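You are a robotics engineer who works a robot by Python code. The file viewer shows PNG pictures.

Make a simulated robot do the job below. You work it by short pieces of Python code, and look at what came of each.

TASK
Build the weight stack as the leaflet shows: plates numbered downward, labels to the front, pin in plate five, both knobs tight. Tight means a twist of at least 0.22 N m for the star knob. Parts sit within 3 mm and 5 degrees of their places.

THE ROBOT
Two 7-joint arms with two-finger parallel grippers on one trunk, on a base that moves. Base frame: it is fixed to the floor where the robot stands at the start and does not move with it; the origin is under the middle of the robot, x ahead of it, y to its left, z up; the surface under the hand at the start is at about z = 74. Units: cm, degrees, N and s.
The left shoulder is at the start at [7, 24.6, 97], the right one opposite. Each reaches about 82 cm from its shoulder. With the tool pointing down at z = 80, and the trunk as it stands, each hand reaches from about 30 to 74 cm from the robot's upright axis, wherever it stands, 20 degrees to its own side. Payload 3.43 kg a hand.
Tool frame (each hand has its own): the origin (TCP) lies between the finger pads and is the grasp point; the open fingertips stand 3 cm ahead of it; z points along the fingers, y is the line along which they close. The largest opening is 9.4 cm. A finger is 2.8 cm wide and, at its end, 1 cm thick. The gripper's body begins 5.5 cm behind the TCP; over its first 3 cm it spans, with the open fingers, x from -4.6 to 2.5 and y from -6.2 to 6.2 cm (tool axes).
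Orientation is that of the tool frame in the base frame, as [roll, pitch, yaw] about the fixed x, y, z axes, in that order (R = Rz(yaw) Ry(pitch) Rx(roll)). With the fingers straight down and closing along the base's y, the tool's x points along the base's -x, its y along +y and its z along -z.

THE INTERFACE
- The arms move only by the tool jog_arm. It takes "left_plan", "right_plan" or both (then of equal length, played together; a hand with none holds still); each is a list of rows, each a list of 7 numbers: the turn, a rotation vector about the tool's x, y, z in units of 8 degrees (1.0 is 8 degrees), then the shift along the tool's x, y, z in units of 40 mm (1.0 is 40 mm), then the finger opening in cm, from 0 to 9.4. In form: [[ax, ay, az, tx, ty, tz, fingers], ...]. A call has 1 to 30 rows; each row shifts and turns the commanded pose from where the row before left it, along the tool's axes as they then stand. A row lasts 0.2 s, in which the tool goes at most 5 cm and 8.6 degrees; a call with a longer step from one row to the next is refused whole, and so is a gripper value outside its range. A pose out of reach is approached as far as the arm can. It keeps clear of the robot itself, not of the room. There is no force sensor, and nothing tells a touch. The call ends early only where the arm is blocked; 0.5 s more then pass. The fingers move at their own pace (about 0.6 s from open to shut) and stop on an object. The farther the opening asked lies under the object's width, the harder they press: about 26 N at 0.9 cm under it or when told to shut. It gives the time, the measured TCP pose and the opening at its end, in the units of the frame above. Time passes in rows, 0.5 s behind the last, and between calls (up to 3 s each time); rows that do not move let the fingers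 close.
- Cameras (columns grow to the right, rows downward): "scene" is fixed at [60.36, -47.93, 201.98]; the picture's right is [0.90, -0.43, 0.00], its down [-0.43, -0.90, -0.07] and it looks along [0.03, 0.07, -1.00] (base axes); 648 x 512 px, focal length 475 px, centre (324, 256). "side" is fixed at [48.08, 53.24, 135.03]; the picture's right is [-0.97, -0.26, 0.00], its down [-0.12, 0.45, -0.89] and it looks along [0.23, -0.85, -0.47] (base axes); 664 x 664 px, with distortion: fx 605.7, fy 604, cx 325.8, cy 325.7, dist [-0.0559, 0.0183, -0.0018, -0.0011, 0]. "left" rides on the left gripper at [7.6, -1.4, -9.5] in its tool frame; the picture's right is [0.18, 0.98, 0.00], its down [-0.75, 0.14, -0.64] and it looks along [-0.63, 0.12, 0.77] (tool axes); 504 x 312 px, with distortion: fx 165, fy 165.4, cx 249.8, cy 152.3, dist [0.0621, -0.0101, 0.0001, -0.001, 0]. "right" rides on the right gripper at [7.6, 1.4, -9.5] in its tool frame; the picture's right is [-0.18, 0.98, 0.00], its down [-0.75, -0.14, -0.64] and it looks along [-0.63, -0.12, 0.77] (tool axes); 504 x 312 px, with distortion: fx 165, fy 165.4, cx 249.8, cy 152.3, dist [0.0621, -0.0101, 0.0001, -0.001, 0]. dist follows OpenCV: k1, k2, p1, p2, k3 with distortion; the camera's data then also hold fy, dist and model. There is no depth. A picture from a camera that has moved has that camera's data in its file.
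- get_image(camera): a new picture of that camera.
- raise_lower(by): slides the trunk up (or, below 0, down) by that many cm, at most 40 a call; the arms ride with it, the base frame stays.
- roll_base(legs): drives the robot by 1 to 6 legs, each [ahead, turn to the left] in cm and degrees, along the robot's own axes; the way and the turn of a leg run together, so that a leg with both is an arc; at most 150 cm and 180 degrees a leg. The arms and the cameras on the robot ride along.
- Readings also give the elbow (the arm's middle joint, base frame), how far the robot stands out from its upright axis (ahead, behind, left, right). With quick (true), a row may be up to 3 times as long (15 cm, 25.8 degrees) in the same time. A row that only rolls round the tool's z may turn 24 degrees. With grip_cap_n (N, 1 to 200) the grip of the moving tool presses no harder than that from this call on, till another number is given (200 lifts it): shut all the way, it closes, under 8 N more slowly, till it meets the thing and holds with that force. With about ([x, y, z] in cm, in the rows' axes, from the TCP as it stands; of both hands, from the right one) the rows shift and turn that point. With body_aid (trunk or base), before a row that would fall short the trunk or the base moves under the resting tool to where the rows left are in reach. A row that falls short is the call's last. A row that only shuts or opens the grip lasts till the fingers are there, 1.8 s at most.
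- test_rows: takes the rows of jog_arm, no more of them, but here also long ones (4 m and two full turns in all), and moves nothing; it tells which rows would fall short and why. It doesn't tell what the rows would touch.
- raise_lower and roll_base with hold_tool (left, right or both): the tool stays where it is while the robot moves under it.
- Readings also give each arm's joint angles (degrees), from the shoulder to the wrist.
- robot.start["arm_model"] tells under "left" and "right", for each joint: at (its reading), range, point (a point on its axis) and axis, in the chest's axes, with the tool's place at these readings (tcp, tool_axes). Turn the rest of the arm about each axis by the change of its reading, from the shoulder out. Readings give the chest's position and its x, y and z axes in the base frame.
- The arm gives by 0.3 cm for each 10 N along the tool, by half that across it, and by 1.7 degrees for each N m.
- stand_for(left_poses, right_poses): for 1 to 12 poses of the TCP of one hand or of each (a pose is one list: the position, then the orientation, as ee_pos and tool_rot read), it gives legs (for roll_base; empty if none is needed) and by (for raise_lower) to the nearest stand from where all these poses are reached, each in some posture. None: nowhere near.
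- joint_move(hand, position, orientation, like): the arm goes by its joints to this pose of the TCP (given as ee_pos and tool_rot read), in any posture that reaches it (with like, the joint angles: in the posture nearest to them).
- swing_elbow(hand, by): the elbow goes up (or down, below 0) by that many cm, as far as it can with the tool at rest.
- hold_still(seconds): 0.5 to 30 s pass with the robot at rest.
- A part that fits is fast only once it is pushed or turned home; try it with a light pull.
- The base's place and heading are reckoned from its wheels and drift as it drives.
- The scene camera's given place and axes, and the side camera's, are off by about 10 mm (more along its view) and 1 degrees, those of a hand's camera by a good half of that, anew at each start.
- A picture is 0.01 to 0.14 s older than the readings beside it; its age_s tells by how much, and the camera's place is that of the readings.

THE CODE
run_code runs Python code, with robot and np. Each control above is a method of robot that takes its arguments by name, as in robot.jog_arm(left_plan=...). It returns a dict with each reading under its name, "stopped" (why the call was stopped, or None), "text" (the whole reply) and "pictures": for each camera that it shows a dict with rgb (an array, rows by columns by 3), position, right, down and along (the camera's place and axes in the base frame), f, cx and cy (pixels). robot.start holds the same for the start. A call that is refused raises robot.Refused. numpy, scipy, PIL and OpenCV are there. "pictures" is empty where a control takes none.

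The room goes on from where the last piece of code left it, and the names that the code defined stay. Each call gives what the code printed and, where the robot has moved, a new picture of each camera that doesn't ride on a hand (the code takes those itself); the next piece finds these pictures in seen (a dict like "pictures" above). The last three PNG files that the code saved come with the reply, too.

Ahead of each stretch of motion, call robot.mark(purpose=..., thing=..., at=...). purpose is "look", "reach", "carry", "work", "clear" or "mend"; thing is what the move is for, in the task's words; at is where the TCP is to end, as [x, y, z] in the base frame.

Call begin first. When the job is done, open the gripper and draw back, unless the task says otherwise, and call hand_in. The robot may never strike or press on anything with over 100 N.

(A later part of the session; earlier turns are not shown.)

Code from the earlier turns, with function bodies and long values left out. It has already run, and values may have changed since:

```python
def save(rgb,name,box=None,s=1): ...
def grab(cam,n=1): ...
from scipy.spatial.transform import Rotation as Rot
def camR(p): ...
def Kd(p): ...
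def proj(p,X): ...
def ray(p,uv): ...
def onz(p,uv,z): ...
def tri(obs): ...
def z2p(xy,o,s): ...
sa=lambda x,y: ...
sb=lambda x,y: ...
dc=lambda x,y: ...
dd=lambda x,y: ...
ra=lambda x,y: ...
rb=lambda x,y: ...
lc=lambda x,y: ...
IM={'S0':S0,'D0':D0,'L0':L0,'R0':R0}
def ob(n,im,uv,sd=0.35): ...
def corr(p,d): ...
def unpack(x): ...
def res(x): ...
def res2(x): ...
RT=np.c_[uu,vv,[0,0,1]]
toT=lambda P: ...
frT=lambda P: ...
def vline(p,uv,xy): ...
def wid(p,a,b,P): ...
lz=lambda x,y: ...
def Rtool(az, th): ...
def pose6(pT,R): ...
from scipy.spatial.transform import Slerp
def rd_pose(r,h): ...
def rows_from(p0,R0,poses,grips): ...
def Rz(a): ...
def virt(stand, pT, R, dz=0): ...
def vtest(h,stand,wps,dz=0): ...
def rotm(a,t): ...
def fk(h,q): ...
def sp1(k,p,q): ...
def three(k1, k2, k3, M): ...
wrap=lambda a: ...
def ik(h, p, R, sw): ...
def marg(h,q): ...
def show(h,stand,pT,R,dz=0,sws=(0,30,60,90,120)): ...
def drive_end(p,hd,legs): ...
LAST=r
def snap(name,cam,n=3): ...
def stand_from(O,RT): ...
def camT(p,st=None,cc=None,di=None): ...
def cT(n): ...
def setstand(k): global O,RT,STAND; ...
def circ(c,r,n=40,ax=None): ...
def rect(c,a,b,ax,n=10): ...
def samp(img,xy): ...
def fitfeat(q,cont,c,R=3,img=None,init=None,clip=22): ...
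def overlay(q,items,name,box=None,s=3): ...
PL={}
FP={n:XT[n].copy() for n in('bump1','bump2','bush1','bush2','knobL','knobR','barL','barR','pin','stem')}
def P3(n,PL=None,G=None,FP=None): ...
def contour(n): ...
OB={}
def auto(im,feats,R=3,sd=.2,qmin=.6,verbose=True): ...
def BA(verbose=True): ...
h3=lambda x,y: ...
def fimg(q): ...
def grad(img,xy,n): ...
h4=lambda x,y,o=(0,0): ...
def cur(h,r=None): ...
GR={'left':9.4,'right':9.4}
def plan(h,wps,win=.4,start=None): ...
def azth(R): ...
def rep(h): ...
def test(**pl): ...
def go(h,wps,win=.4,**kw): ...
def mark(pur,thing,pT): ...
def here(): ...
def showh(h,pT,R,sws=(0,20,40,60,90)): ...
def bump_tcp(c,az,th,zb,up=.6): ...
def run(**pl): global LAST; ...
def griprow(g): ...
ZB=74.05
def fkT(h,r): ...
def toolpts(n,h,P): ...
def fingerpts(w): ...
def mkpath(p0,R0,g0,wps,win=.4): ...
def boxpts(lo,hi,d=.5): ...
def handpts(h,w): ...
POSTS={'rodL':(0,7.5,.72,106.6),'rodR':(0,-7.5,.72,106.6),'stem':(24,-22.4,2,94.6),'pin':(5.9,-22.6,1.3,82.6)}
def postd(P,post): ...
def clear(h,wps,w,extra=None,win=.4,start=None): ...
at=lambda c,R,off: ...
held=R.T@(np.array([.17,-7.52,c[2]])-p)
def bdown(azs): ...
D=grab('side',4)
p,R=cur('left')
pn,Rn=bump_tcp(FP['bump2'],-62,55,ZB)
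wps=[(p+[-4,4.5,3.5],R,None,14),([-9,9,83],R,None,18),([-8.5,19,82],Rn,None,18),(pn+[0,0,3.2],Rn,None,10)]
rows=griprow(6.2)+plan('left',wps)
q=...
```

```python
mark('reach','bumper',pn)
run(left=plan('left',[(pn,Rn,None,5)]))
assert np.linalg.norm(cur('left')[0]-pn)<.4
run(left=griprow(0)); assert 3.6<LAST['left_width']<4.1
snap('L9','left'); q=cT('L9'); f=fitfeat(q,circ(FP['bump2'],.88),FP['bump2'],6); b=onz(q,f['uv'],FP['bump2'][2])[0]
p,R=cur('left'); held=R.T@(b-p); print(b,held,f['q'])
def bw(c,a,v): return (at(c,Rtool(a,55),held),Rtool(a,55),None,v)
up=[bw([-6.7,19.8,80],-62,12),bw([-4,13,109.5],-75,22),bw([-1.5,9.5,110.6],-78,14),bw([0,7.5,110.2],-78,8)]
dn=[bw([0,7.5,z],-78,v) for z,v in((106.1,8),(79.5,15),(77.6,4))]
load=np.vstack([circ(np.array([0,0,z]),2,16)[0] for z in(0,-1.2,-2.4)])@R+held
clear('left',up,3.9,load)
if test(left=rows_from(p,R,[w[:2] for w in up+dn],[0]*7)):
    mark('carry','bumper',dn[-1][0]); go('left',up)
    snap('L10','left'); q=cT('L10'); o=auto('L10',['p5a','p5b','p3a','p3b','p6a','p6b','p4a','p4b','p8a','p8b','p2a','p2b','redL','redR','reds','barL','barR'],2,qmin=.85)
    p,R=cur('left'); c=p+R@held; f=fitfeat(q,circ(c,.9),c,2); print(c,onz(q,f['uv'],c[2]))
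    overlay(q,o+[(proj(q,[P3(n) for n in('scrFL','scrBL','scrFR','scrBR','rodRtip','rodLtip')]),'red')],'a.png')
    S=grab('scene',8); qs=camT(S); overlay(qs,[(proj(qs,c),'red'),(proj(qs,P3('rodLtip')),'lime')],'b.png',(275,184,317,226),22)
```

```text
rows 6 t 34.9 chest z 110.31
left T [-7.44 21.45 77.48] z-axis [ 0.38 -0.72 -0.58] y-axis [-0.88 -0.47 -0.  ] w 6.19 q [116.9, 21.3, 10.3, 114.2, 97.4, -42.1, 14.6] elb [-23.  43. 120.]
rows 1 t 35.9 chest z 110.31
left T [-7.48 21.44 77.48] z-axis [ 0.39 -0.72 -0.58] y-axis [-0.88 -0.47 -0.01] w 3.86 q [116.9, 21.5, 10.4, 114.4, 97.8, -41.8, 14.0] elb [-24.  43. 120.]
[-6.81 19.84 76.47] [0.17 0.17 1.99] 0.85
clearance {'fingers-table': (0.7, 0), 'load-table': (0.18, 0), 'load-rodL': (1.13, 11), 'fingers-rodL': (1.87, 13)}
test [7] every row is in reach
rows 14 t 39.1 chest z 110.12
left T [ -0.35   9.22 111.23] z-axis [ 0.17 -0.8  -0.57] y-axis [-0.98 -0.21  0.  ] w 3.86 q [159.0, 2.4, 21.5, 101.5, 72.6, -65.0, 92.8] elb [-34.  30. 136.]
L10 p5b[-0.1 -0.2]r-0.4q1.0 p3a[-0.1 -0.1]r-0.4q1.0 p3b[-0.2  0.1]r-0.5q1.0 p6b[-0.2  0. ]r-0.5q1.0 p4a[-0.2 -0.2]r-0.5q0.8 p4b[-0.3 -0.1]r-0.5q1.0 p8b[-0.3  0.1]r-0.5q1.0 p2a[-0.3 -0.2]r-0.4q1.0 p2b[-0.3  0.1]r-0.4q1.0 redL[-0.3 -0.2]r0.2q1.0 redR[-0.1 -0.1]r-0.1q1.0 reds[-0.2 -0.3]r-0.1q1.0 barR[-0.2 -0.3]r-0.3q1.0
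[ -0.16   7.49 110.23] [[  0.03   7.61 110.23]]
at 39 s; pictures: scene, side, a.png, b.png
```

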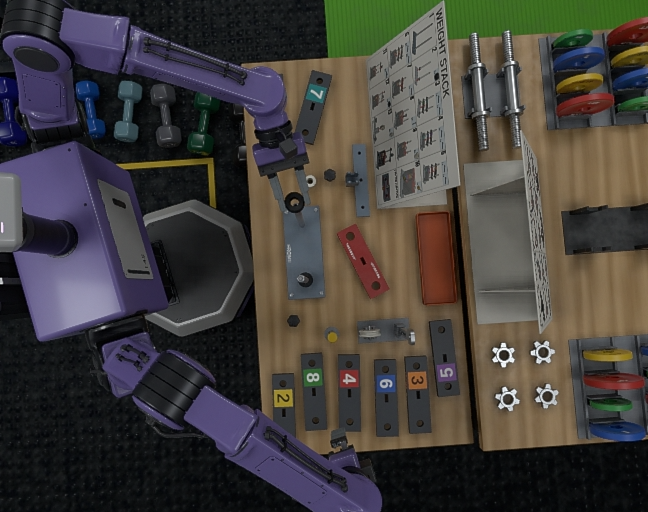

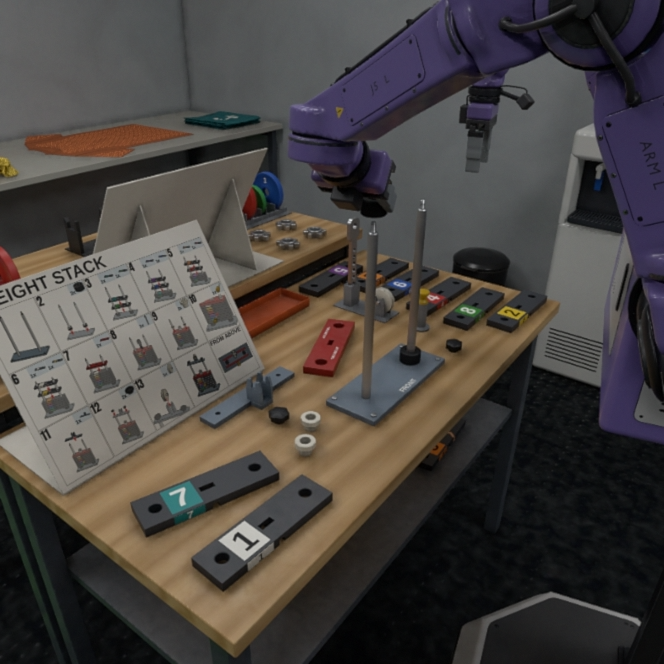

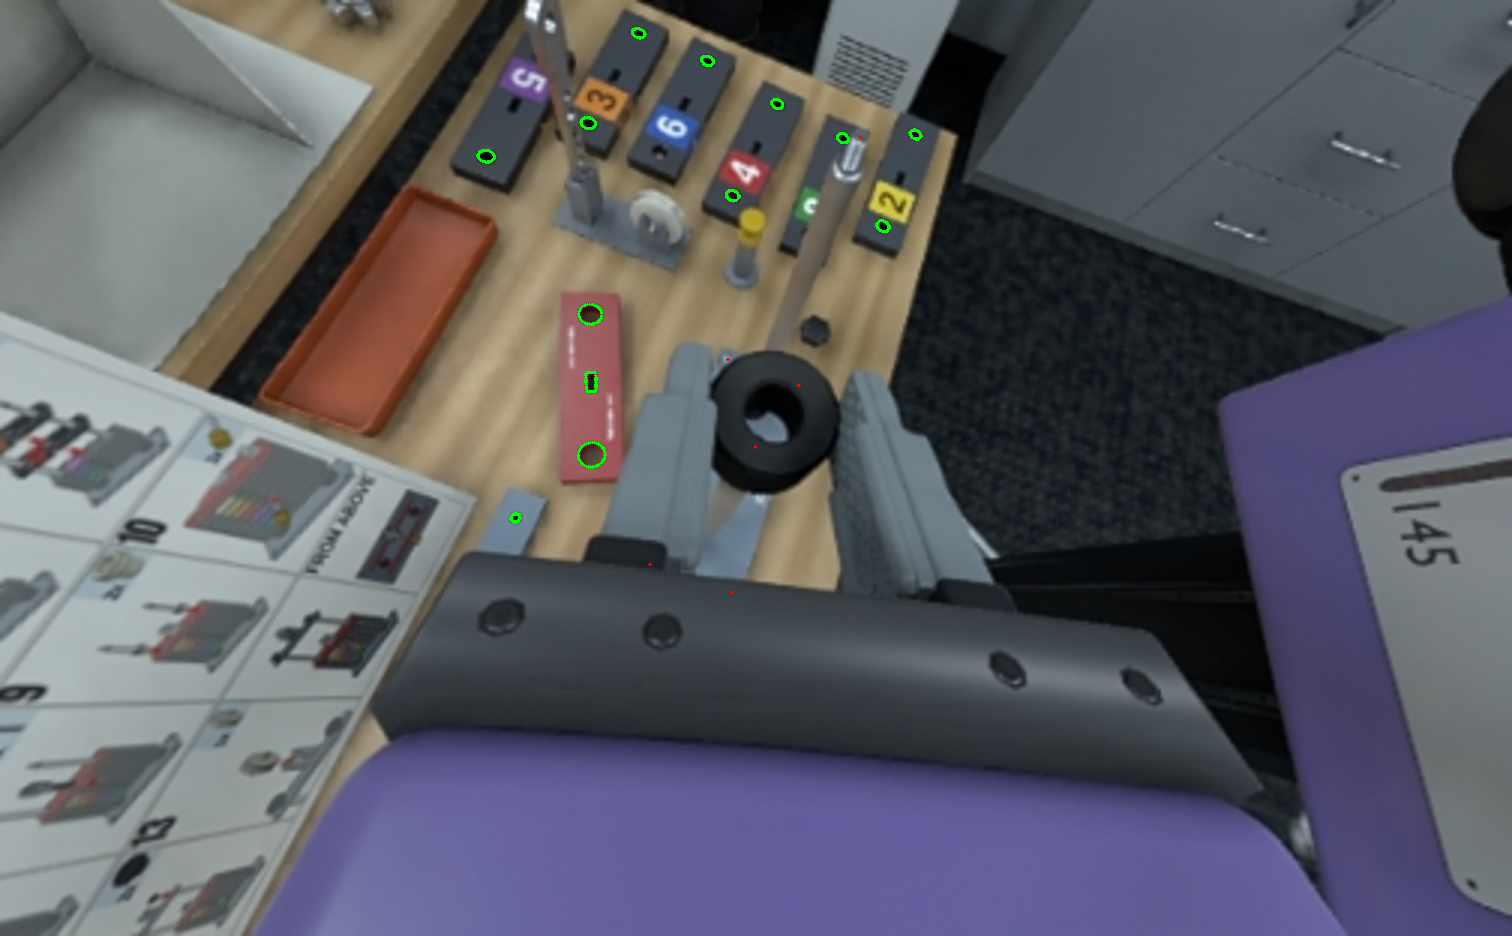

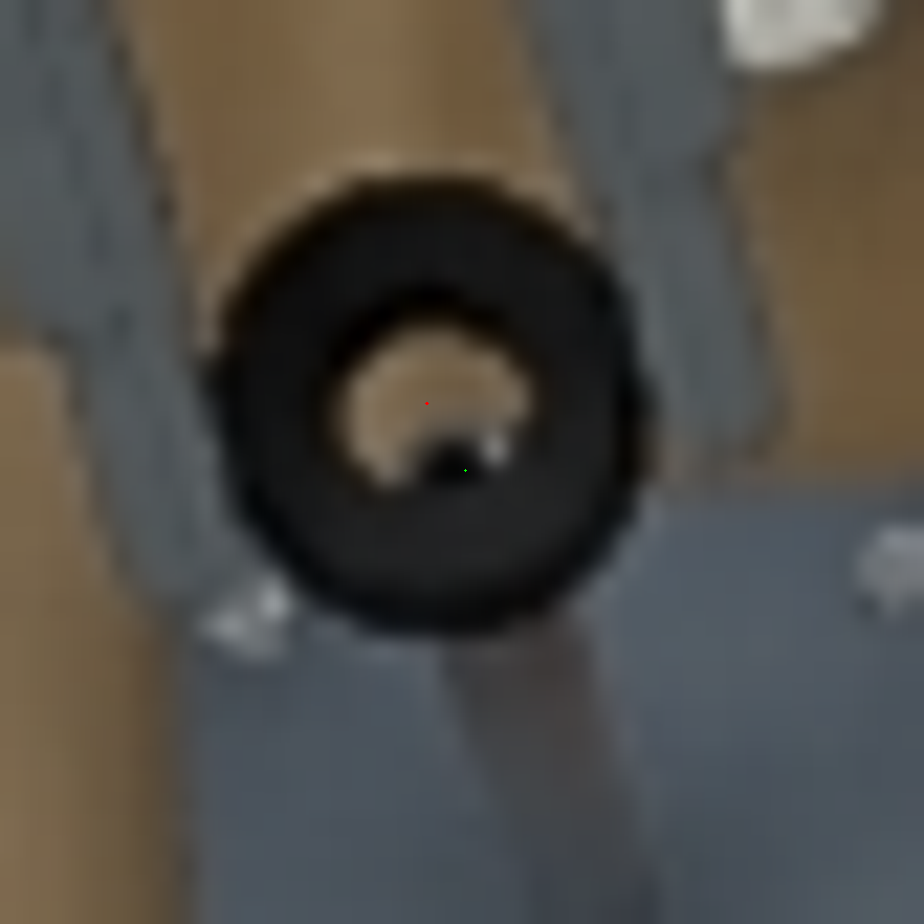

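```python
held=R.T@(np.array([-.03,7.61,c[2]])-p)
t1=bw([0,7.5,106.1],-78,4)
go('left',[bw([0,7.5,109.4],-78,4),t1]); e=cur('left')[0]-t1[0]; print('err',e)
assert e[2]<.3
dn=[bw([0,7.5,79.5],-78,15),bw([0,7.5,77.6],-78,4)]
go('left',dn); print('err',cur('left')[0]-dn[-1][0])
snap('L11','left'); q=cT('L11'); overlay(q,[(proj(q,[P3(n) for n in('scrFL','scrBL','scrFR','scrBR')]),'red')],'a.png')
q=cT('L10'); overlay(q,[(proj(q,[[0,-7.5,z] for z in(106.8,104.7,100,95,90,85)]),'red')],'b.png',(250,30,310,120),12)
```

```text
rows 8 t 41.2 chest z 110.08
left T [ -0.16   9.15 106.92] z-axis [ 0.17 -0.8  -0.57] y-axis [-0.98 -0.21  0.  ] w 3.86 q [155.0, 1.5, 21.2, 103.6, 74.6, -61.2, 85.1] elb [-32.  30. 135.]
err [ 0.16  0.05 -0.18]
rows 14 t 44.3 chest z 110.1
left T [-0.25  9.05 78.69] z-axis [ 0.17 -0.8  -0.58] y-axis [-0.98 -0.21 -0.  ] w 3.85 q [112.6, -1.0, 19.1, 93.3, 84.7, -45.6, 41.6] elb [-19.  32. 118.]
err [ 0.07 -0.05  0.09]
at 44 s; pictures: scene, side, a.png, b.png
```

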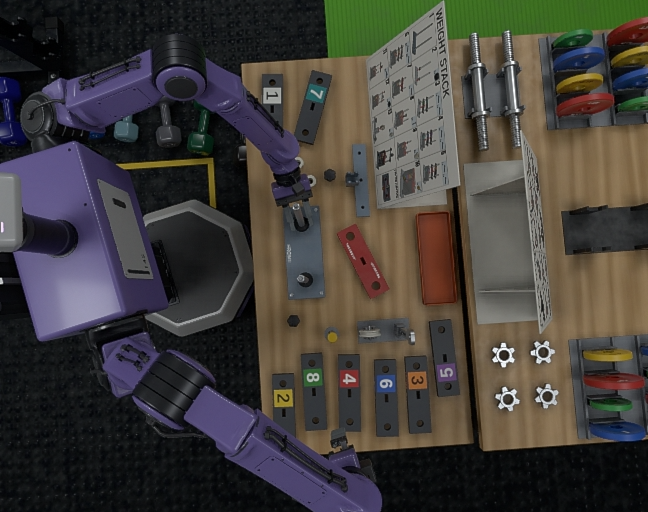

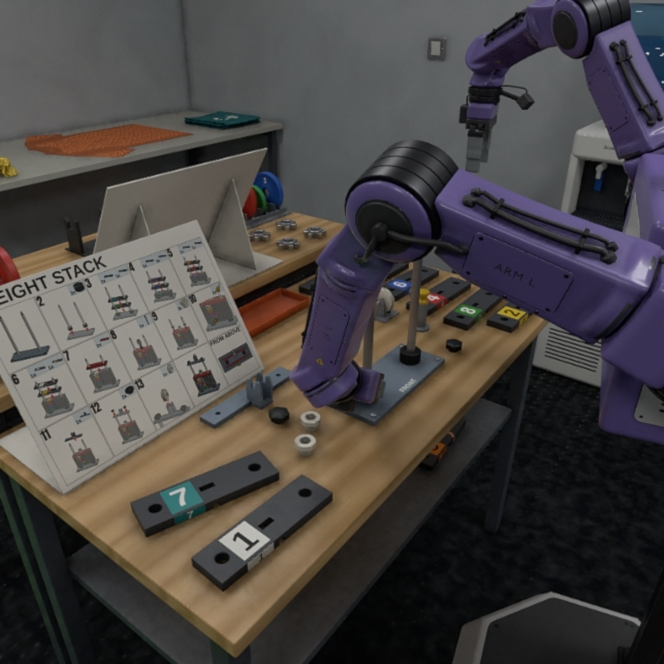

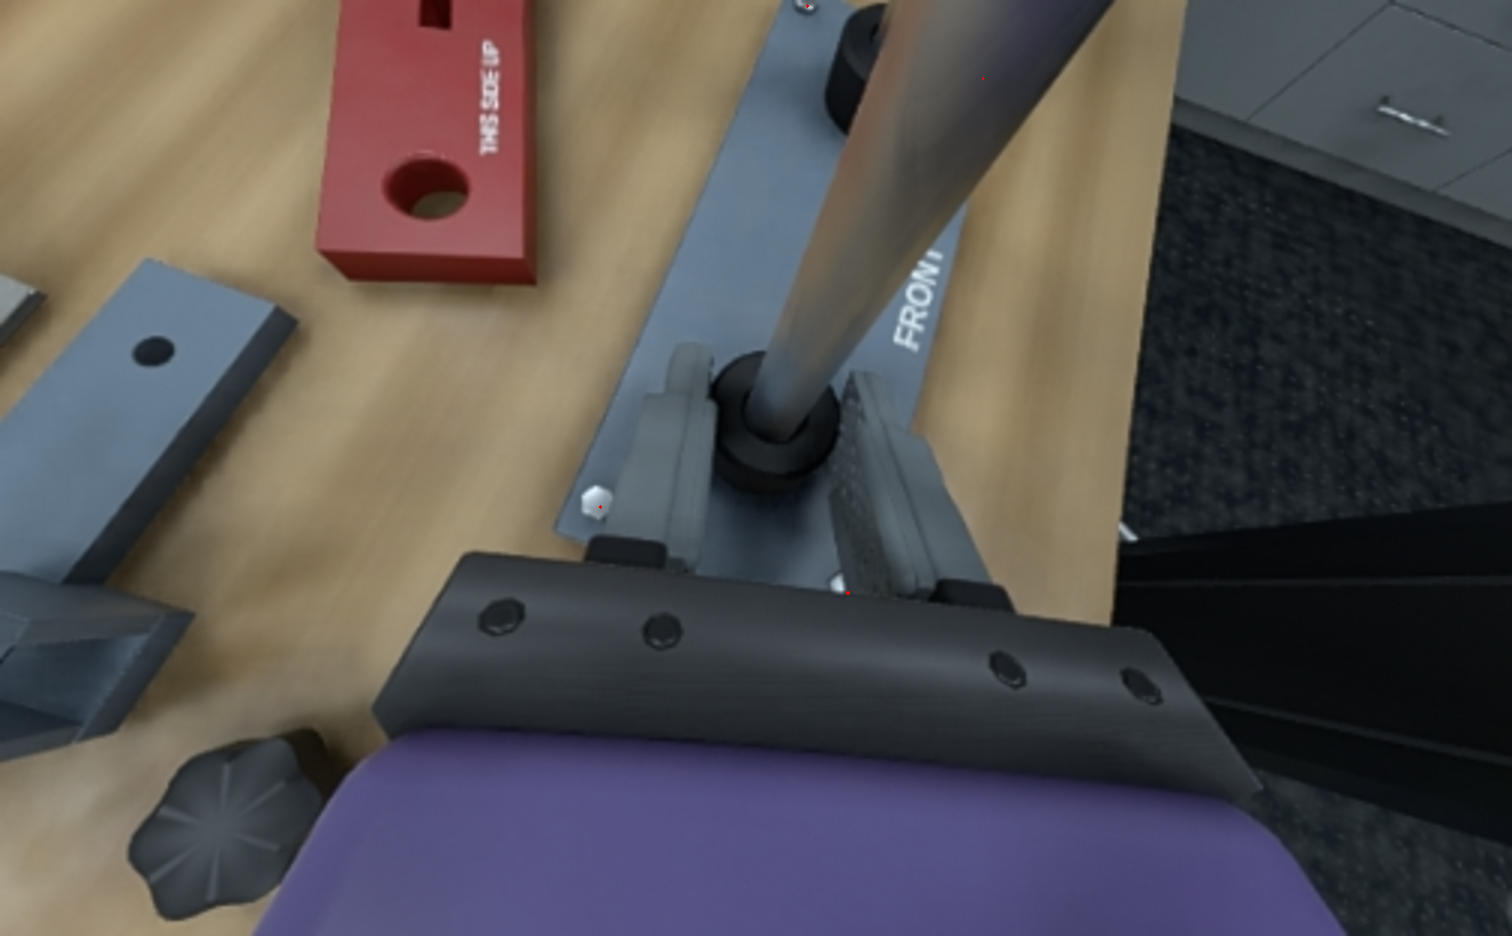

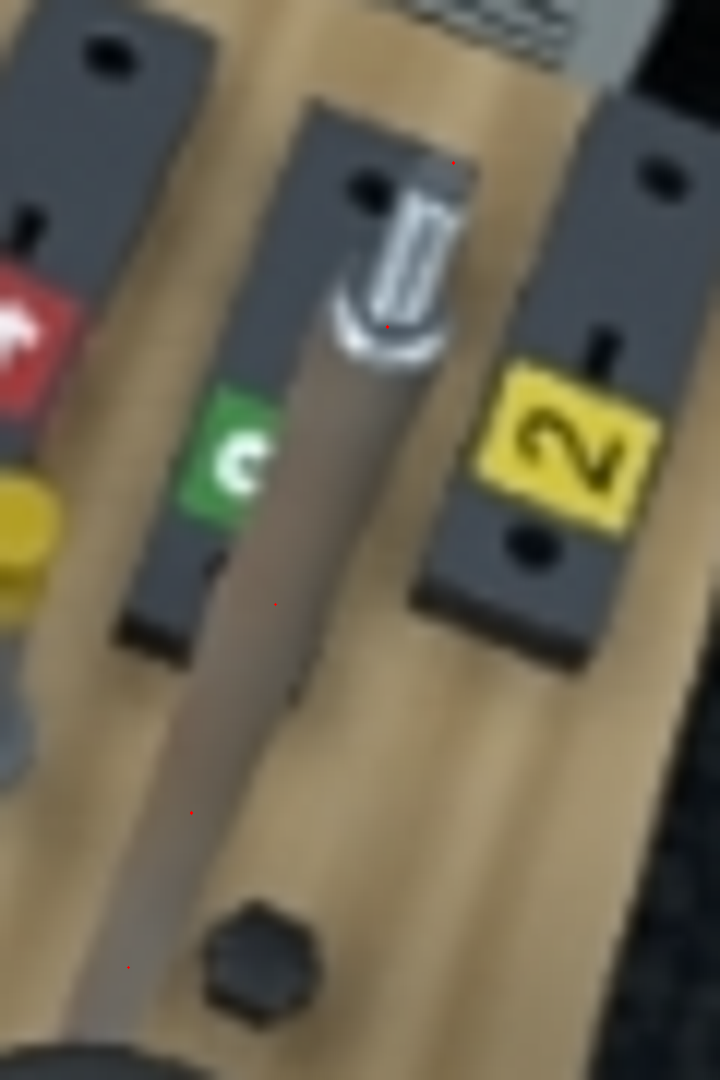

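```python
OB['L10']['rodRtip']=(z2p((445,175),(250,30),12),.4)
OB['L11']={'scrBL':(h3(596,501),.5),'scrBR':(h3(805,5),.7)}; auto('L11',['barR'],3)
OB['L8'].update({n:(h3(*v),.5) for n,v in dict(scrBL=(657,141),scrFL=(815,252)).items()})
BA()
for k in PL: print(k,PL[k])
def Rroll(az,t): return Rot.from_euler('y',-t,degrees=True).as_matrix()@Rtool(az,0)   # t>0: wrist toward the robot
print(Rroll(-90,7)[:,2])
showh('right',[*PL[8][:2],77.3],Rtool(-90,0)); showh('right',[0,0,111.5],Rtool(-90,0)); showh('right',[-.3,0,81],Rroll(-90,7))
showh('left',[*PL[7][:2],77.3],Rtool(71,0)); showh('left',[0,0,111.5],Rtool(90,0)); showh('left',[-.3,0,82.5],Rroll(90,7))
rep('right')
```

```text
L11 barR[-1.6 -1.8]r-0.1q1.0
chi2 115 of 490
left [-0.5   0.02 -0.41  0.73 -0.33  0.08] sd [0.09 0.07 0.16 0.05 0.05 0.08]
right [ 0.16 -0.02  0.03 -0.09  0.58 -0.13] sd [0.1  0.11 0.18 0.11 0.08 0.08]
stand [ 60.   -39.02 -22.36] sd [0.08 0.08 0.11] {'zt': 75.54, 'zred': 75.55, 'lab': 3.75, 'labu': 0.03, 'su': 4.04, 'sv': 11.21, 'zs': 75.35, 'ztip': 106.55} sd zt 0.15
1 [-6.06 39.76 -3.57]
2 [ -8.04 -41.97  -2.03]
3 [ 27.77 -39.83  -1.01]
4 [  9.61 -38.12  -3.17]
5 [  35.59  -30.73 -178.13]
6 [ 19.28 -40.1   -2.43]
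7 [  5.02  39.76 -19.24]
8 [  0.23 -37.13   0.07]
red [15.78 -3.46 23.25]
[ 0.12  0.   -0.99]
right [np.float64(0.2255793158118973), np.float64(-37.12773340372214), 77.3] d=40.5
    0 [ 138.   28.  -28.  111.    6.  -23. -109.] elb [ 26. -40.  17.]
    20 [147.  44. -23. 111. 126.  30.  94.] elb [ 20. -46.  15.]
    20 [147.  44. -23. 111. -39. -30. -71.] elb [ 20. -46.  15.]
    40 [158.  60. -22. 111.  96.  46. 104.] elb [ 15. -50.  11.]
    40 [158.  60. -22. 111. -60. -46. -52.] elb [ 15. -50.  11.]
    90 [132. 104.  31. 111.  47.  92.  89.] elb [  4. -53.  -6.]
    90 [132. 104.  31. 111. -78. -92. -35.] elb [  4. -53.  -6.]
right [0, 0, 111.5] d=45.2
    20 [165.  12.  30.  99. 136.  88. 110.] elb [ 17. -29.  27.]
    20 [165.  12.  30.  99.   7. -88. -18.] elb [ 17. -29.  27.]
    40 [154.  25.  45.  99. 115.  96. 120.] elb [ 21. -35.  24.]
    40 [154.  25.  45.  99.  -6. -96.  -2.] elb [ 21. -35.  24.]
    60 [ -41.  146. -116.   99.   94.  110.  124.] elb [ 25. -39.  18.]
    60 [ -41.  146. -116.   99.  -15. -110.   15.] elb [ 25. -39.  18.]
    60 [139.  34.  64.  99.  94. 110. 124.] elb [ 25. -39.  18.]
    60 [ 139.   34.   64.   99.  -15. -110.   15.] elb [ 25. -39.  18.]
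    90 [110.  37. 100.  99.  56. 139. 117.] elb [ 30. -40.   9.]
    90 [ 110.   37.  100.   99.  -17. -139.   43.] elb [ 30. -40.   9.]
right [-0.3, 0, 81] d=39.5
    0 [139. -13.  15. 113. 162.  21. 130.] elb [ 28. -17.  19.]
    0 [139. -13.  15. 113.  -7. -21. -39.] elb [ 28. -17.  19.]
    20 [133.   3.  24. 113. 116.  32. 160.] elb [ 30. -25.  18.]
    20 [133.   3.  24. 113. -48. -32.  -3.] elb [ 30. -25.  18.]
    40 [124.  19.  35. 113.  90.  49. 167.] elb [ 31. -32.  14.]
    40 [124.  19.  35. 113. -65. -49.  12.] elb [ 31. -32.  14.]
    60 [111.  32.  50. 113.  70.  67. 163.] elb [ 32. -38.   7.]
    60 [111.  32.  50. 113. -73. -67.  20.] elb [ 32. -38.   7.]
    90 [ 80.  43.  83. 113.  42.  96. 148.] elb [ 30. -42.  -4.]
    90 [ 80.  43.  83. 113. -80. -96.  26.] elb [ 30. -42.  -4.]
left [np.float64(5.017206169840441), np.float64(39.761967851503066), 77.3] d=54.6
    0 [ 113.    0.   -0.   70.   13.  -50. -110.] elb [35. 25.  9.]
    20 [111.  13.  16.  70. 138.  53.  57.] elb [35. 30.  8.]
    20 [111.  13.  16.  70. -14. -53. -94.] elb [35. 30.  8.]
    40 [106.  24.  33.  70. 112.  61.  66.] elb [34. 35.  5.]
    40 [106.  24.  33.  70. -35. -61. -81.] elb [34. 35.  5.]
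    60 [96. 32. 54. 70. 88. 73. 68.] elb [33. 38.  1.]
    60 [ 96.  32.  54.  70. -52. -73. -71.] elb [33. 38.  1.]
    90 [75. 38. 90. 70. 54. 93. 62.] elb [31. 40. -6.]
    90 [ 75.  38.  90.  70. -70. -93. -63.] elb [31. 40. -6.]
left [0, 0, 111.5] d=57.1
    20 [144. -17.  52.  60. 129. 102.  97.] elb [24. 14. 21.]
    20 [ 144.  -17.   52.   60.   13. -102.  -19.] elb [24. 14. 21.]
    40 [134. -12.  66.  60. 108. 108. 103.] elb [28. 16. 19.]
    40 [ 134.  -12.   66.   60.   -2. -108.   -8.] elb [28. 16. 19.]
    60 [124.  -9.  82.  60.  86. 118. 104.] elb [31. 17. 15.]
    60 [ 124.   -9.   82.   60.  -15. -118.    4.] elb [31. 17. 15.]
    90 [108.  -9. 105.  60.  47. 139.  96.] elb [33. 17.  9.]
    90 [ 108.   -9.  105.   60.  -27. -139.   23.] elb [33. 17.  9.]
left [-0.3, 0, 82.5] d=51.8
    40 [114. -16.  50.  80. 105.  59. 139.] elb [33. 15.  9.]
    40 [114. -16.  50.  80. -43. -59. -10.] elb [33. 15.  9.]
    60 [102.  -8.  63.  80.  82.  73. 139.] elb [35. 18.  5.]
    60 [102.  -8.  63.  80. -58. -73.  -0.] elb [35. 18.  5.]
    90 [ 83.  -2.  83.  80.  49.  95. 131.] elb [36. 21. -4.]
    90 [ 83.  -2.  83.  80. -74. -95.   8.] elb [36. 21. -4.]
right T [  6.83 -44.22 107.36] z-axis [-0.  0. -1.] y-axis [-0.24  0.97  0.  ] w 9.4 q [149.9, 6.0, -52.8, 85.6, 46.1, -85.6, -32.2] elb [-18. -23. 134.]
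at 44 s; pictures: none, as the robot has not moved
```

```python
def chest_of(r):
    M=np.array(r['chest axes']).T; return toT(r['chest position']),RT.T@M
def sim(h,q,poses,r=None,W=None,lam=.02):
    c,M=chest_of(r or LAST); q=np.array(q,float); out=[]; W=np.ones(7) if W is None else W
    p0,R0,_,_=fk(h,q)
    for pT,RTt in poses:
        p1,R1=M.T@(pT-c),M.T@RTt; sl=Slerp([0,1],Rot.from_matrix([R0,R1])); n=max(2,int(max(np.linalg.norm(p1-p0)/1.5,np.degrees(Rot.from_matrix(R0.T@R1).magnitude())/3)))
        for t in np.linspace(0,1,n+1)[1:]:
            pt,Rt=p0+(p1-p0)*t,sl(t).as_matrix()
            for it in range(3):
                p,R,P,A=fk(h,q); J=np.vstack([np.cross(A,p-P).T/100,A.T*.3]); e=np.r_[(pt-p)/100,.3*Rot.from_matrix(Rt@R.T).as_rotvec()]
                Jw=J*W; q=q+np.degrees(W*(Jw.T@np.linalg.solve(Jw@Jw.T+(lam*.3)**2*np.eye(6),e)))
        p0,R0=p1,R1; out.append(q.copy())
    return out
for a,b in(('L1','L2'),('L2','L4'),('L4','L5'),('L5','L6'),('L7','L8'),('L8','L9'),('L9','L10'),('L10','L11')):
    ra_,rb_=IM[a]['rd'],IM[b]['rd']; qs=sim('left',ra_['left_joint angles'],[cur('left',rb_)],ra_); print(a,b,qs[-1].round(0),np.array(rb_['left_joint angles']).round(0))
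```

```text
L1 L2 [ 104.   74.   48.  114.  137.   44. -102.] [ 104.   75.   49.  114.  137.   45. -102.]
L2 L4 [ 96.  66.  51. 112. 146.  26. -96.] [ 95.  66.  52. 112. 145.  26. -96.]
L4 L5 [  87.   64.   55.  109.  149.   25. -102.] [ 84.  65.  59. 109. 145.  26. -99.]
L5 L6 [162.  -5.  51. 106. 189.   5. -25.] [158.  -2.  54. 106. 138.   7.  21.]
L7 L8 [123.  24.  10. 118.  93. -40.  19.] [123.  22.   9. 118.  95. -42.  19.]
L8 L9 [117.  22.  10. 114.  98. -42.  14.] [117.  22.  10. 114.  98. -42.  14.]
L9 L10 [159.   3.  22. 102.  72. -64.  93.] [159.   2.  22. 102.  73. -65.  93.]
L10 L11 [112.  -1.  19.  93.  84. -45.  42.] [113.  -1.  19.  93.  85. -46.  42.]
at 44 s; pictures: none, as the robot has not moved
```

```python
def armclear(h,qs,r=None,tag=''):
    c,M=chest_of(r or LAST); best={}
    for i,q in enumerate(qs):
        _,_,P,A=fk(h,q); Wr=c+M@P[5]; E=c+M@P[3]; d=(E-Wr)/np.linalg.norm(E-Wr)
        for n,(u,v,rr,zt_) in POSTS.items():
            Z=np.c_[np.full(40,u),np.full(40,v),np.linspace(75,zt_,40)]; s=np.clip((Z-Wr)@d,0,33); rad=np.where(Z[:,2]>104.9,.4,rr)
            dw=(np.linalg.norm(Z-Wr,axis=1)-rad).min()-5; df=(np.linalg.norm(Z-Wr-np.outer(s,d),axis=1)-rad).min()-4.5
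            for k,x in(('wrist',dw),('forearm',df)):
                if x<best.get(k+'-'+n,(3,))[0]: best[k+'-'+n]=(round(float(x),2),i)
    mm=np.array([marg(h,q) for q in qs]); print(tag,'arm',best,'min joint margin',mm.min(0).round(0),'end q',qs[-1].round(0),'elb',E.round(0))
PT_=1.45; ZG=ZB+3.3       # TCP height for a plate on the bench
def plate_off(h,s=1.): return s if h=='right' else -s
def pick_pose(h,k,az,s):
    # s: shift of the TCP from the plate's middle, away from the camera side
    R=Rtool(az+PL[k][2],0); return np.r_[PL[k][:2],ZG]-s*R[:,0],R
def hold_off(s): return np.array([s,0,ZG-ZB-PT_/2])
def place(az,t,zc,off): R=Rroll(az,t); return np.array([0,0,zc])-R@off,R
def platepts(off): return boxpts([-10,-2.8,-.73],[10,2.8,.73],1)+off
ZSEAT=lambda k:77.65+(8-(0 if k=='red' else k))*PT_+PT_/2
s=1.; off=hold_off(s); pp,Rp=pick_pose('right',8,-90,s)
W8=[(pp+[0,0,3],Rp,7.4,20),(pp,Rp,None,5),(pp+[0,0,5],Rp,None,12),(np.array([0,-22,112.5]),Rtool(-90,0),None,22),(*place(-90,0,109,off),None,18),(*place(-90,0,104.3,off),None,4),(*place(-90,7,101,off),None,5),(*place(-90,7,ZSEAT(8)+.35,off),None,10)]
ps,_=mkpath(*cur('right'),0,W8); qs=sim('right',LAST['right_joint angles'],ps); armclear('right',qs); clear('right',W8,5.6)
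pp7,Rp7=pick_pose('left',7,90,s); p,R=cur('left')
W7=[(p+[-1,5,4],R,None,12),([-2,25,88],Rtool(-130,30),None,20),([2,35,88],Rtool(-210,0),None,20),(pp7+[0,0,3],Rp7,7.4,20),(pp7,Rp7,None,5),(pp7+[0,0,5],Rp7,None,12),(np.array([0,22,112.5]),Rtool(90,0),None,22),(*place(90,0,109,off),None,18),(*place(90,0,104.3,off),None,4),(*place(90,7,101,off),None,5),(*place(90,7,ZSEAT(7)+.35,off),None,10)]
ps,_=mkpath(*cur('left'),0,W7); qs=sim('left',LAST['left_joint angles'],ps); armclear('left',qs); clear('left',W7,5.6)
```

```text
arm {'wrist-rodL': (1.3, 51), 'forearm-rodL': (1.8, 51)} min joint margin [ -9. -14.  95.  23. 105.  73.  55.] end q [143. -37.   5. 112.  59. -31. -86.] elb [-23.  -0. 127.]
clearance {'fingers-table': (1.11, 13), 'fingers-rodR': (2.93, 28), 'body-rodL': (1.18, 41), 'camera-rodR': (1.26, 51)}
 arm {'wrist-rodR': (1.3, 70), 'forearm-rodR': (1.8, 70)} min joint margin [ 13. -18. 109.  45.  80.  64.  78.] end q [135. -41.  27.  78.  15. -45. -47.] elb [-25.  11. 123.]
clearance {'fingers-rodL': (1.98, 1), 'fingers-table': (1.22, 34), 'body-rodR': (1.18, 63), 'camera-rodL': (1.67, 72)}
at 44 s; pictures: none, as the robot has not moved
```

```python
def ltest(h,wps,start=None):
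    p,R=start or cur(h); t=robot.test_rows(**{h+'_plan':rows_from(p,R,[(np.array(w[0],float),w[1]) for w in wps],[7]*len(wps))})['text']; print(h,t[:330]); return 'would fall short' not in t
ltest('right',W8); ltest('left',W7)
ps,_=mkpath(*cur('right'),0,W8); qs=sim('right',LAST['right_joint angles'],ps)
c,M=chest_of(LAST)
for i in range(0,len(qs),3): print(i,ps[i][0].round(0),qs[i].round(0),(fk('right',qs[i])[2][3]).round(0))
```

```text
right right hand would fall short: row 4, 5, 6, 7, 8 (row 4: the arm would meet the robot's body; short by 5.5 cm and 0.0 degrees; another posture of the arm reaches the last pose; with body_aid the robot looks for a place from which the rows are in reach)
left every row is in reach
0 [  7. -44. 107.] [150.   6. -52.  87.  45. -84. -35.] [ 23. -30.  24.]
3 [  5. -42.  99.] [150.   6. -47.  99.  40. -68. -61.] [ 23. -30.  24.]
6 [  3. -39.  91.] [149.  10. -41. 108.  32. -50. -86.] [ 24. -32.  23.]
9 [  1. -37.  83.] [ 144.   18.  -33.  113.   23.  -33. -109.] [ 25. -35.  20.]
12 [  0. -36.  79.] [ 138.   23.  -29.  113.   18.  -24. -117.] [ 27. -37.  18.]
15 [  0. -36.  82.] [ 143.   19.  -31.  115.   19.  -29. -115.] [ 25. -36.  20.]
18 [  0. -31.  93.] [ 159.    4.  -31.  121.   24.  -46. -104.] [ 20. -28.  26.]
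21 [  0. -26. 105.] [173.  -8. -26. 118.  31. -70. -88.] [ 13. -22.  28.]
24 [ -0. -18. 112.] [179. -14. -18. 111.  40. -87. -73.] [ 10. -18.  28.]
27 [ -0.  -8. 112.] [178. -21.  -6. 106.  48. -89. -61.] [ 11. -14.  27.]
30 [ -0.   1. 111.] [174. -26.   2.  98.  53. -91. -51.] [ 12. -12.  26.]
33 [ -0.   1. 109.] [173. -27.   3. 101.  53. -86. -54.] [ 13. -11.  25.]
36 [ -0.   1. 106.] [173. -29.   3. 104.  53. -80. -57.] [ 13. -10.  25.]
39 [ -0.   1. 103.] [175. -33.   6. 111.  53. -68. -64.] [12. -9. 24.]
42 [-0.  1. 97.] [170. -35.   7. 114.  55. -57. -70.] [14. -8. 23.]
45 [-0.  1. 91.] [161. -36.   7. 115.  56. -47. -76.] [17. -7. 21.]
48 [-0.  1. 85.] [151. -37.   6. 114.  58. -37. -82.] [21. -7. 19.]
51 [-0.  1. 81.] [143. -37.   5. 112.  59. -31. -86.] [23. -7. 17.]
at 44 s; pictures: scene, side
```

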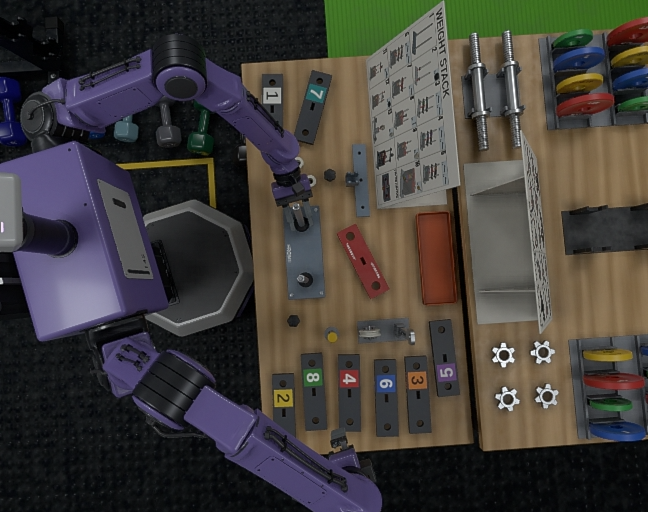

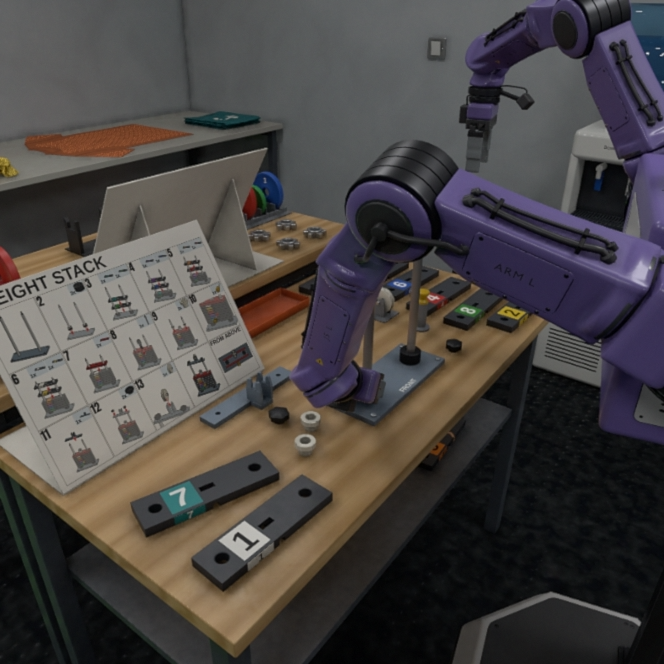

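```python
def fake(dz=0,dpos=(0,0),dhd=0):
    r=dict(LAST); c=toT(r['chest position'])+[dpos[0],dpos[1],dz]; r['chest position']=frT(c); r['chest axes']=(Rz(dhd)@np.array(r['chest axes']).T).T; return r
def ikT(h,p,R,sw,r=None,sgn=-1):
    c,M=chest_of(r or LAST); S=[q for q in ik(h,M.T@(p-c),M.T@R,sw) if np.sign(q[5])==sgn and abs(q[2])<110 and q[0]>0]; return S[0] if S else None
def swivel(h,q):
    _,_,P,_=fk(h,q); n=P[5]-P[1]; n/=np.linalg.norm(n); up=np.array([0,0,1.])-n*n[2]; up/=np.linalg.norm(up); out=np.cross(up,n)*(1 if h=='left' else -1); e=P[3]-P[1]; return round(float(np.degrees(np.arctan2(e@out,e@up))))
for dz in(0,6):
  r=fake(dz)
  for sw in(15,25,35,45):
    q0=ikT('right',W8[0][0],Rp,sw,r); ps,_=mkpath(W8[0][0],Rp,0,W8[1:]); qs=np.array(sim('right',q0,ps,r)); it=int(np.argmin([np.linalg.norm(p_[0]-W8[4][0]) for p_ in ps]))
    print(dz,sw,q0.round(0),'max j1',qs[:,0].max().round(0),'min j2',qs[:,1].min().round(0),'sw top/bottom',swivel('right',qs[it]),swivel('right',qs[-1])); armclear('right',qs,r,'    ')
```

```text
0 15 [150.  36. -26. 114. -27. -30. -78.] max j1 184.0 min j2 -20.0 sw top/bottom -4 -7
     arm {'wrist-rodL': (1.3, 41), 'forearm-rodL': (1.8, 41)} min joint margin [-14.   3. 120.  23. 136.  78.  93.] end q [141. -20.  13. 112.  14. -22. -55.] elb [-18.  -6. 129.]
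0 25 [155.  44. -24. 114. -42. -37. -65.] max j1 185.0 min j2 -16.0 sw top/bottom 4 -3
     arm {'wrist-rodL': (1.3, 41), 'forearm-rodL': (1.8, 41)} min joint margin [-15.   7. 122.  23. 120.  76. 107.] end q [140. -16.  15. 112.   1. -22. -44.] elb [-17.  -8. 129.]
0 35 [160.  53. -23. 114. -52. -44. -55.] max j1 186.0 min j2 -13.0 sw top/bottom 10 1
     arm {'wrist-rodL': (1.3, 41), 'forearm-rodL': (1.8, 41)} min joint margin [-16.  10. 122.  23. 109.  74. 116.] end q [139. -13.  16. 112.  -9. -23. -36.] elb [-16.  -9. 129.]
0 45 [167.  61. -24. 114. -59. -53. -49.] max j1 186.0 min j2 -11.0 sw top/bottom 15 4
     arm {'wrist-rodL': (1.3, 41), 'forearm-rodL': (1.8, 41), 'forearm-rodR': (2.97, 41)} min joint margin [-16.  12. 119.  23. 101.  71. 123.] end q [138. -11.  18. 112. -18. -24. -29.] elb [-15. -10. 129.]
6 15 [138.  41. -20. 109. -35. -24. -74.] max j1 181.0 min j2 -20.0 sw top/bottom 3 -4
     arm {'wrist-rodL': (1.3, 41), 'forearm-rodL': (1.8, 41)} min joint margin [-11.   3. 124.  21. 128.  90.  98.] end q [129. -20.  11. 107.   1. -15. -47.] elb [-15.  -6. 131.]
6 25 [142.  50. -17. 109. -51. -31. -60.] max j1 182.0 min j2 -17.0 sw top/bottom 11 0
     arm {'wrist-rodL': (1.3, 41), 'forearm-rodL': (1.8, 41)} min joint margin [-12.   6. 123.  21. 111.  87. 112.] end q [128. -17.  13. 107. -13. -16. -35.] elb [-14.  -7. 131.]
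6 35 [146.  58. -16. 109. -61. -39. -52.] max j1 182.0 min j2 -15.0 sw top/bottom 16 3
     arm {'wrist-rodL': (1.3, 41), 'forearm-rodL': (1.8, 41)} min joint margin [-12.   8. 120.  21. 100.  84. 120.] end q [128. -15.  14. 107. -22. -17. -27.] elb [-13.  -8. 131.]
6 45 [151.  66. -15. 109. -68. -48. -46.] max j1 183.0 min j2 -13.0 sw top/bottom 20 5
     arm {'wrist-rodL': (1.3, 41), 'forearm-rodL': (1.8, 41), 'forearm-rodR': (2.97, 41)} min joint margin [-13.  10. 117.  21.  93.  81. 126.] end q [127. -13.  15. 107. -29. -18. -20.] elb [-13.  -9. 131.]
at 44 s; pictures: none, as the robot has not moved
```

```python
def shifted(wps,dz): return [(np.array(w[0],float)-[0,0,dz],)+tuple(w[1:]) for w in wps]
for dz in(0,5,9):
    for via in([0,-22,112.5],[7,-24,111.5],[12,-16,111.5]):
        W=W8[:3]+[(np.array(via),Rtool(-90,0),None,22)]+W8[4:]; print(dz,via,end=' '); ltest('right',shifted(W,dz))
```

```text
0 [0, -22, 112.5] right right hand would fall short: row 4, 5, 6, 7, 8 (row 4: the arm would meet the robot's body; short by 5.5 cm and 0.0 degrees; another posture of the arm reaches the last pose; with body_aid the robot looks for a place from which the rows are in reach)
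0 [7, -24, 111.5] right right hand would fall short: row 5, 6, 7, 8 (row 5: the arm would meet the robot's body; short by 14.7 cm and 0.0 degrees; another posture of the arm reaches the last pose; with body_aid the robot looks for a place from which the rows are in reach)
0 [12, -16, 111.5] right every row is in reach
5 [0, -22, 112.5] right right hand would fall short: row 4, 5, 6, 7, 8 (row 4: the arm would meet the robot's body; short by 1.9 cm and 0.0 degrees; another posture of the arm reaches the last pose; with body_aid the robot looks for a place from which the rows are in reach)
5 [7, -24, 111.5] right right hand would fall short: row 5, 6, 7, 8 (row 5: the arm would meet the robot's body; short by 10.1 cm and 0.0 degrees; another posture of the arm reaches the last pose; with body_aid the robot looks for a place from which the rows are in reach)
5 [12, -16, 111.5] right every row is in reach
9 [0, -22, 112.5] right right hand would fall short: row 5, 6, 7, 8 (row 5: the arm would meet the robot's body; short by 21.0 cm and 0.0 degrees; another posture of the arm reaches the last pose; with body_aid the robot looks for a place from which the rows are in reach)
9 [7, -24, 111.5] right every row is in reach
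9 [12, -16, 111.5] right every row is in reach
at 44 s; pictures: scene, side
```

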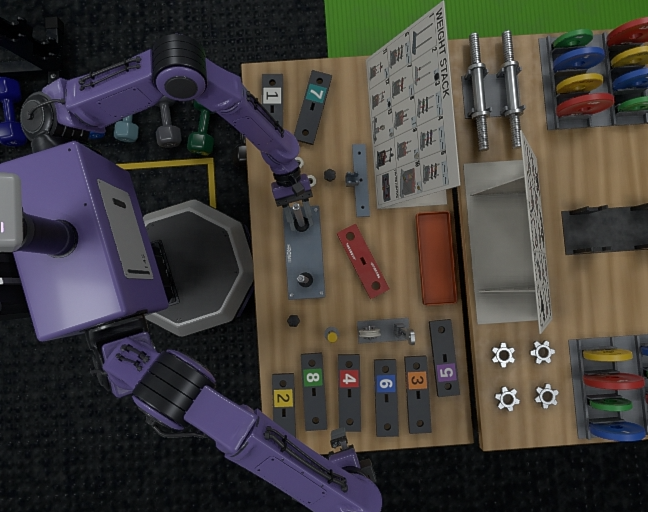

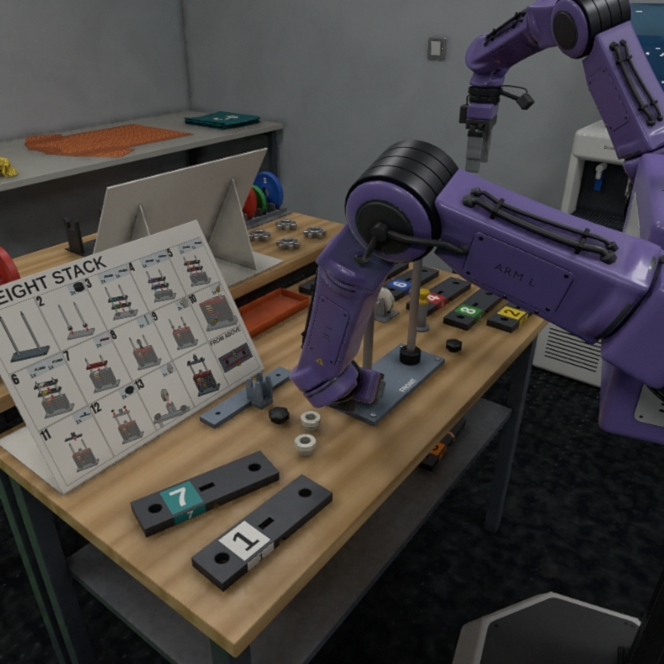

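```python
p,R=cur('left'); GR['left']=7.4
wl=[(p+[-1,5.5,4],R,None,14),([-1,30,90],Rtool(-150,15),None,20,42)]
clear('left',wl,7.4); mark('clear','bumper',wl[-1][0])
rows=griprow(7.4)+plan('left',wl); assert test(left=rows); run(left=rows)
pp,Rp=pick_pose('right',8,-90,1.); mark('reach','plate 8',pp)
go('right',[(pp+[0,0,9],Rp,7.6,20),(pp+[0,0,3],Rp,None,14)])
snap('R2','right'); o=auto('R2',['p8a','p8b','p8l','p2a','p2b','p2l','p4a','p4b','p6a','p6b','p3b','p3a'],5)
overlay(cT('R2'),o,'a.png')
```

```text
clearance {'fingers-rodL': (2.84, 1), 'fingers-table': (1.87, 0)}
test [16] every row is in reach
rows 16 t 48.1 chest z 110.08
left T [-0.99 29.94 90.03] z-axis [-0.22 -0.13 -0.97] y-axis [-0.5   0.87 -0.  ] w 7.33 q [135.2, -11.4, -1.0, 86.4, 37.0, -74.4, 33.9] elb [-23.  27. 128.]
rows 15 t 51.5 chest z 110.36
right T [  0.32 -36.16  80.28] z-axis [ 0. -0. -1.] y-axis [-1.  0. -0.] w 7.62 q [140.4, 21.3, -30.0, 113.7, 18.0, -26.2, -115.9] elb [-13. -28. 129.]
R2 p8a[ 0.2 -1.4]r-0.2q1.0 p8l[ 0.7 -0.7]r0.1q1.0 p2a[ 1.  -1.8]r0.0q0.8 p2l[ 2.3 -1.7]r0.4q1.0 p6a[-0.6 -1.2]r-0.3q0.9 p3a[-0.6 -1.2]r-0.5q0.8
at 52 s; pictures: scene, side, a.png
```

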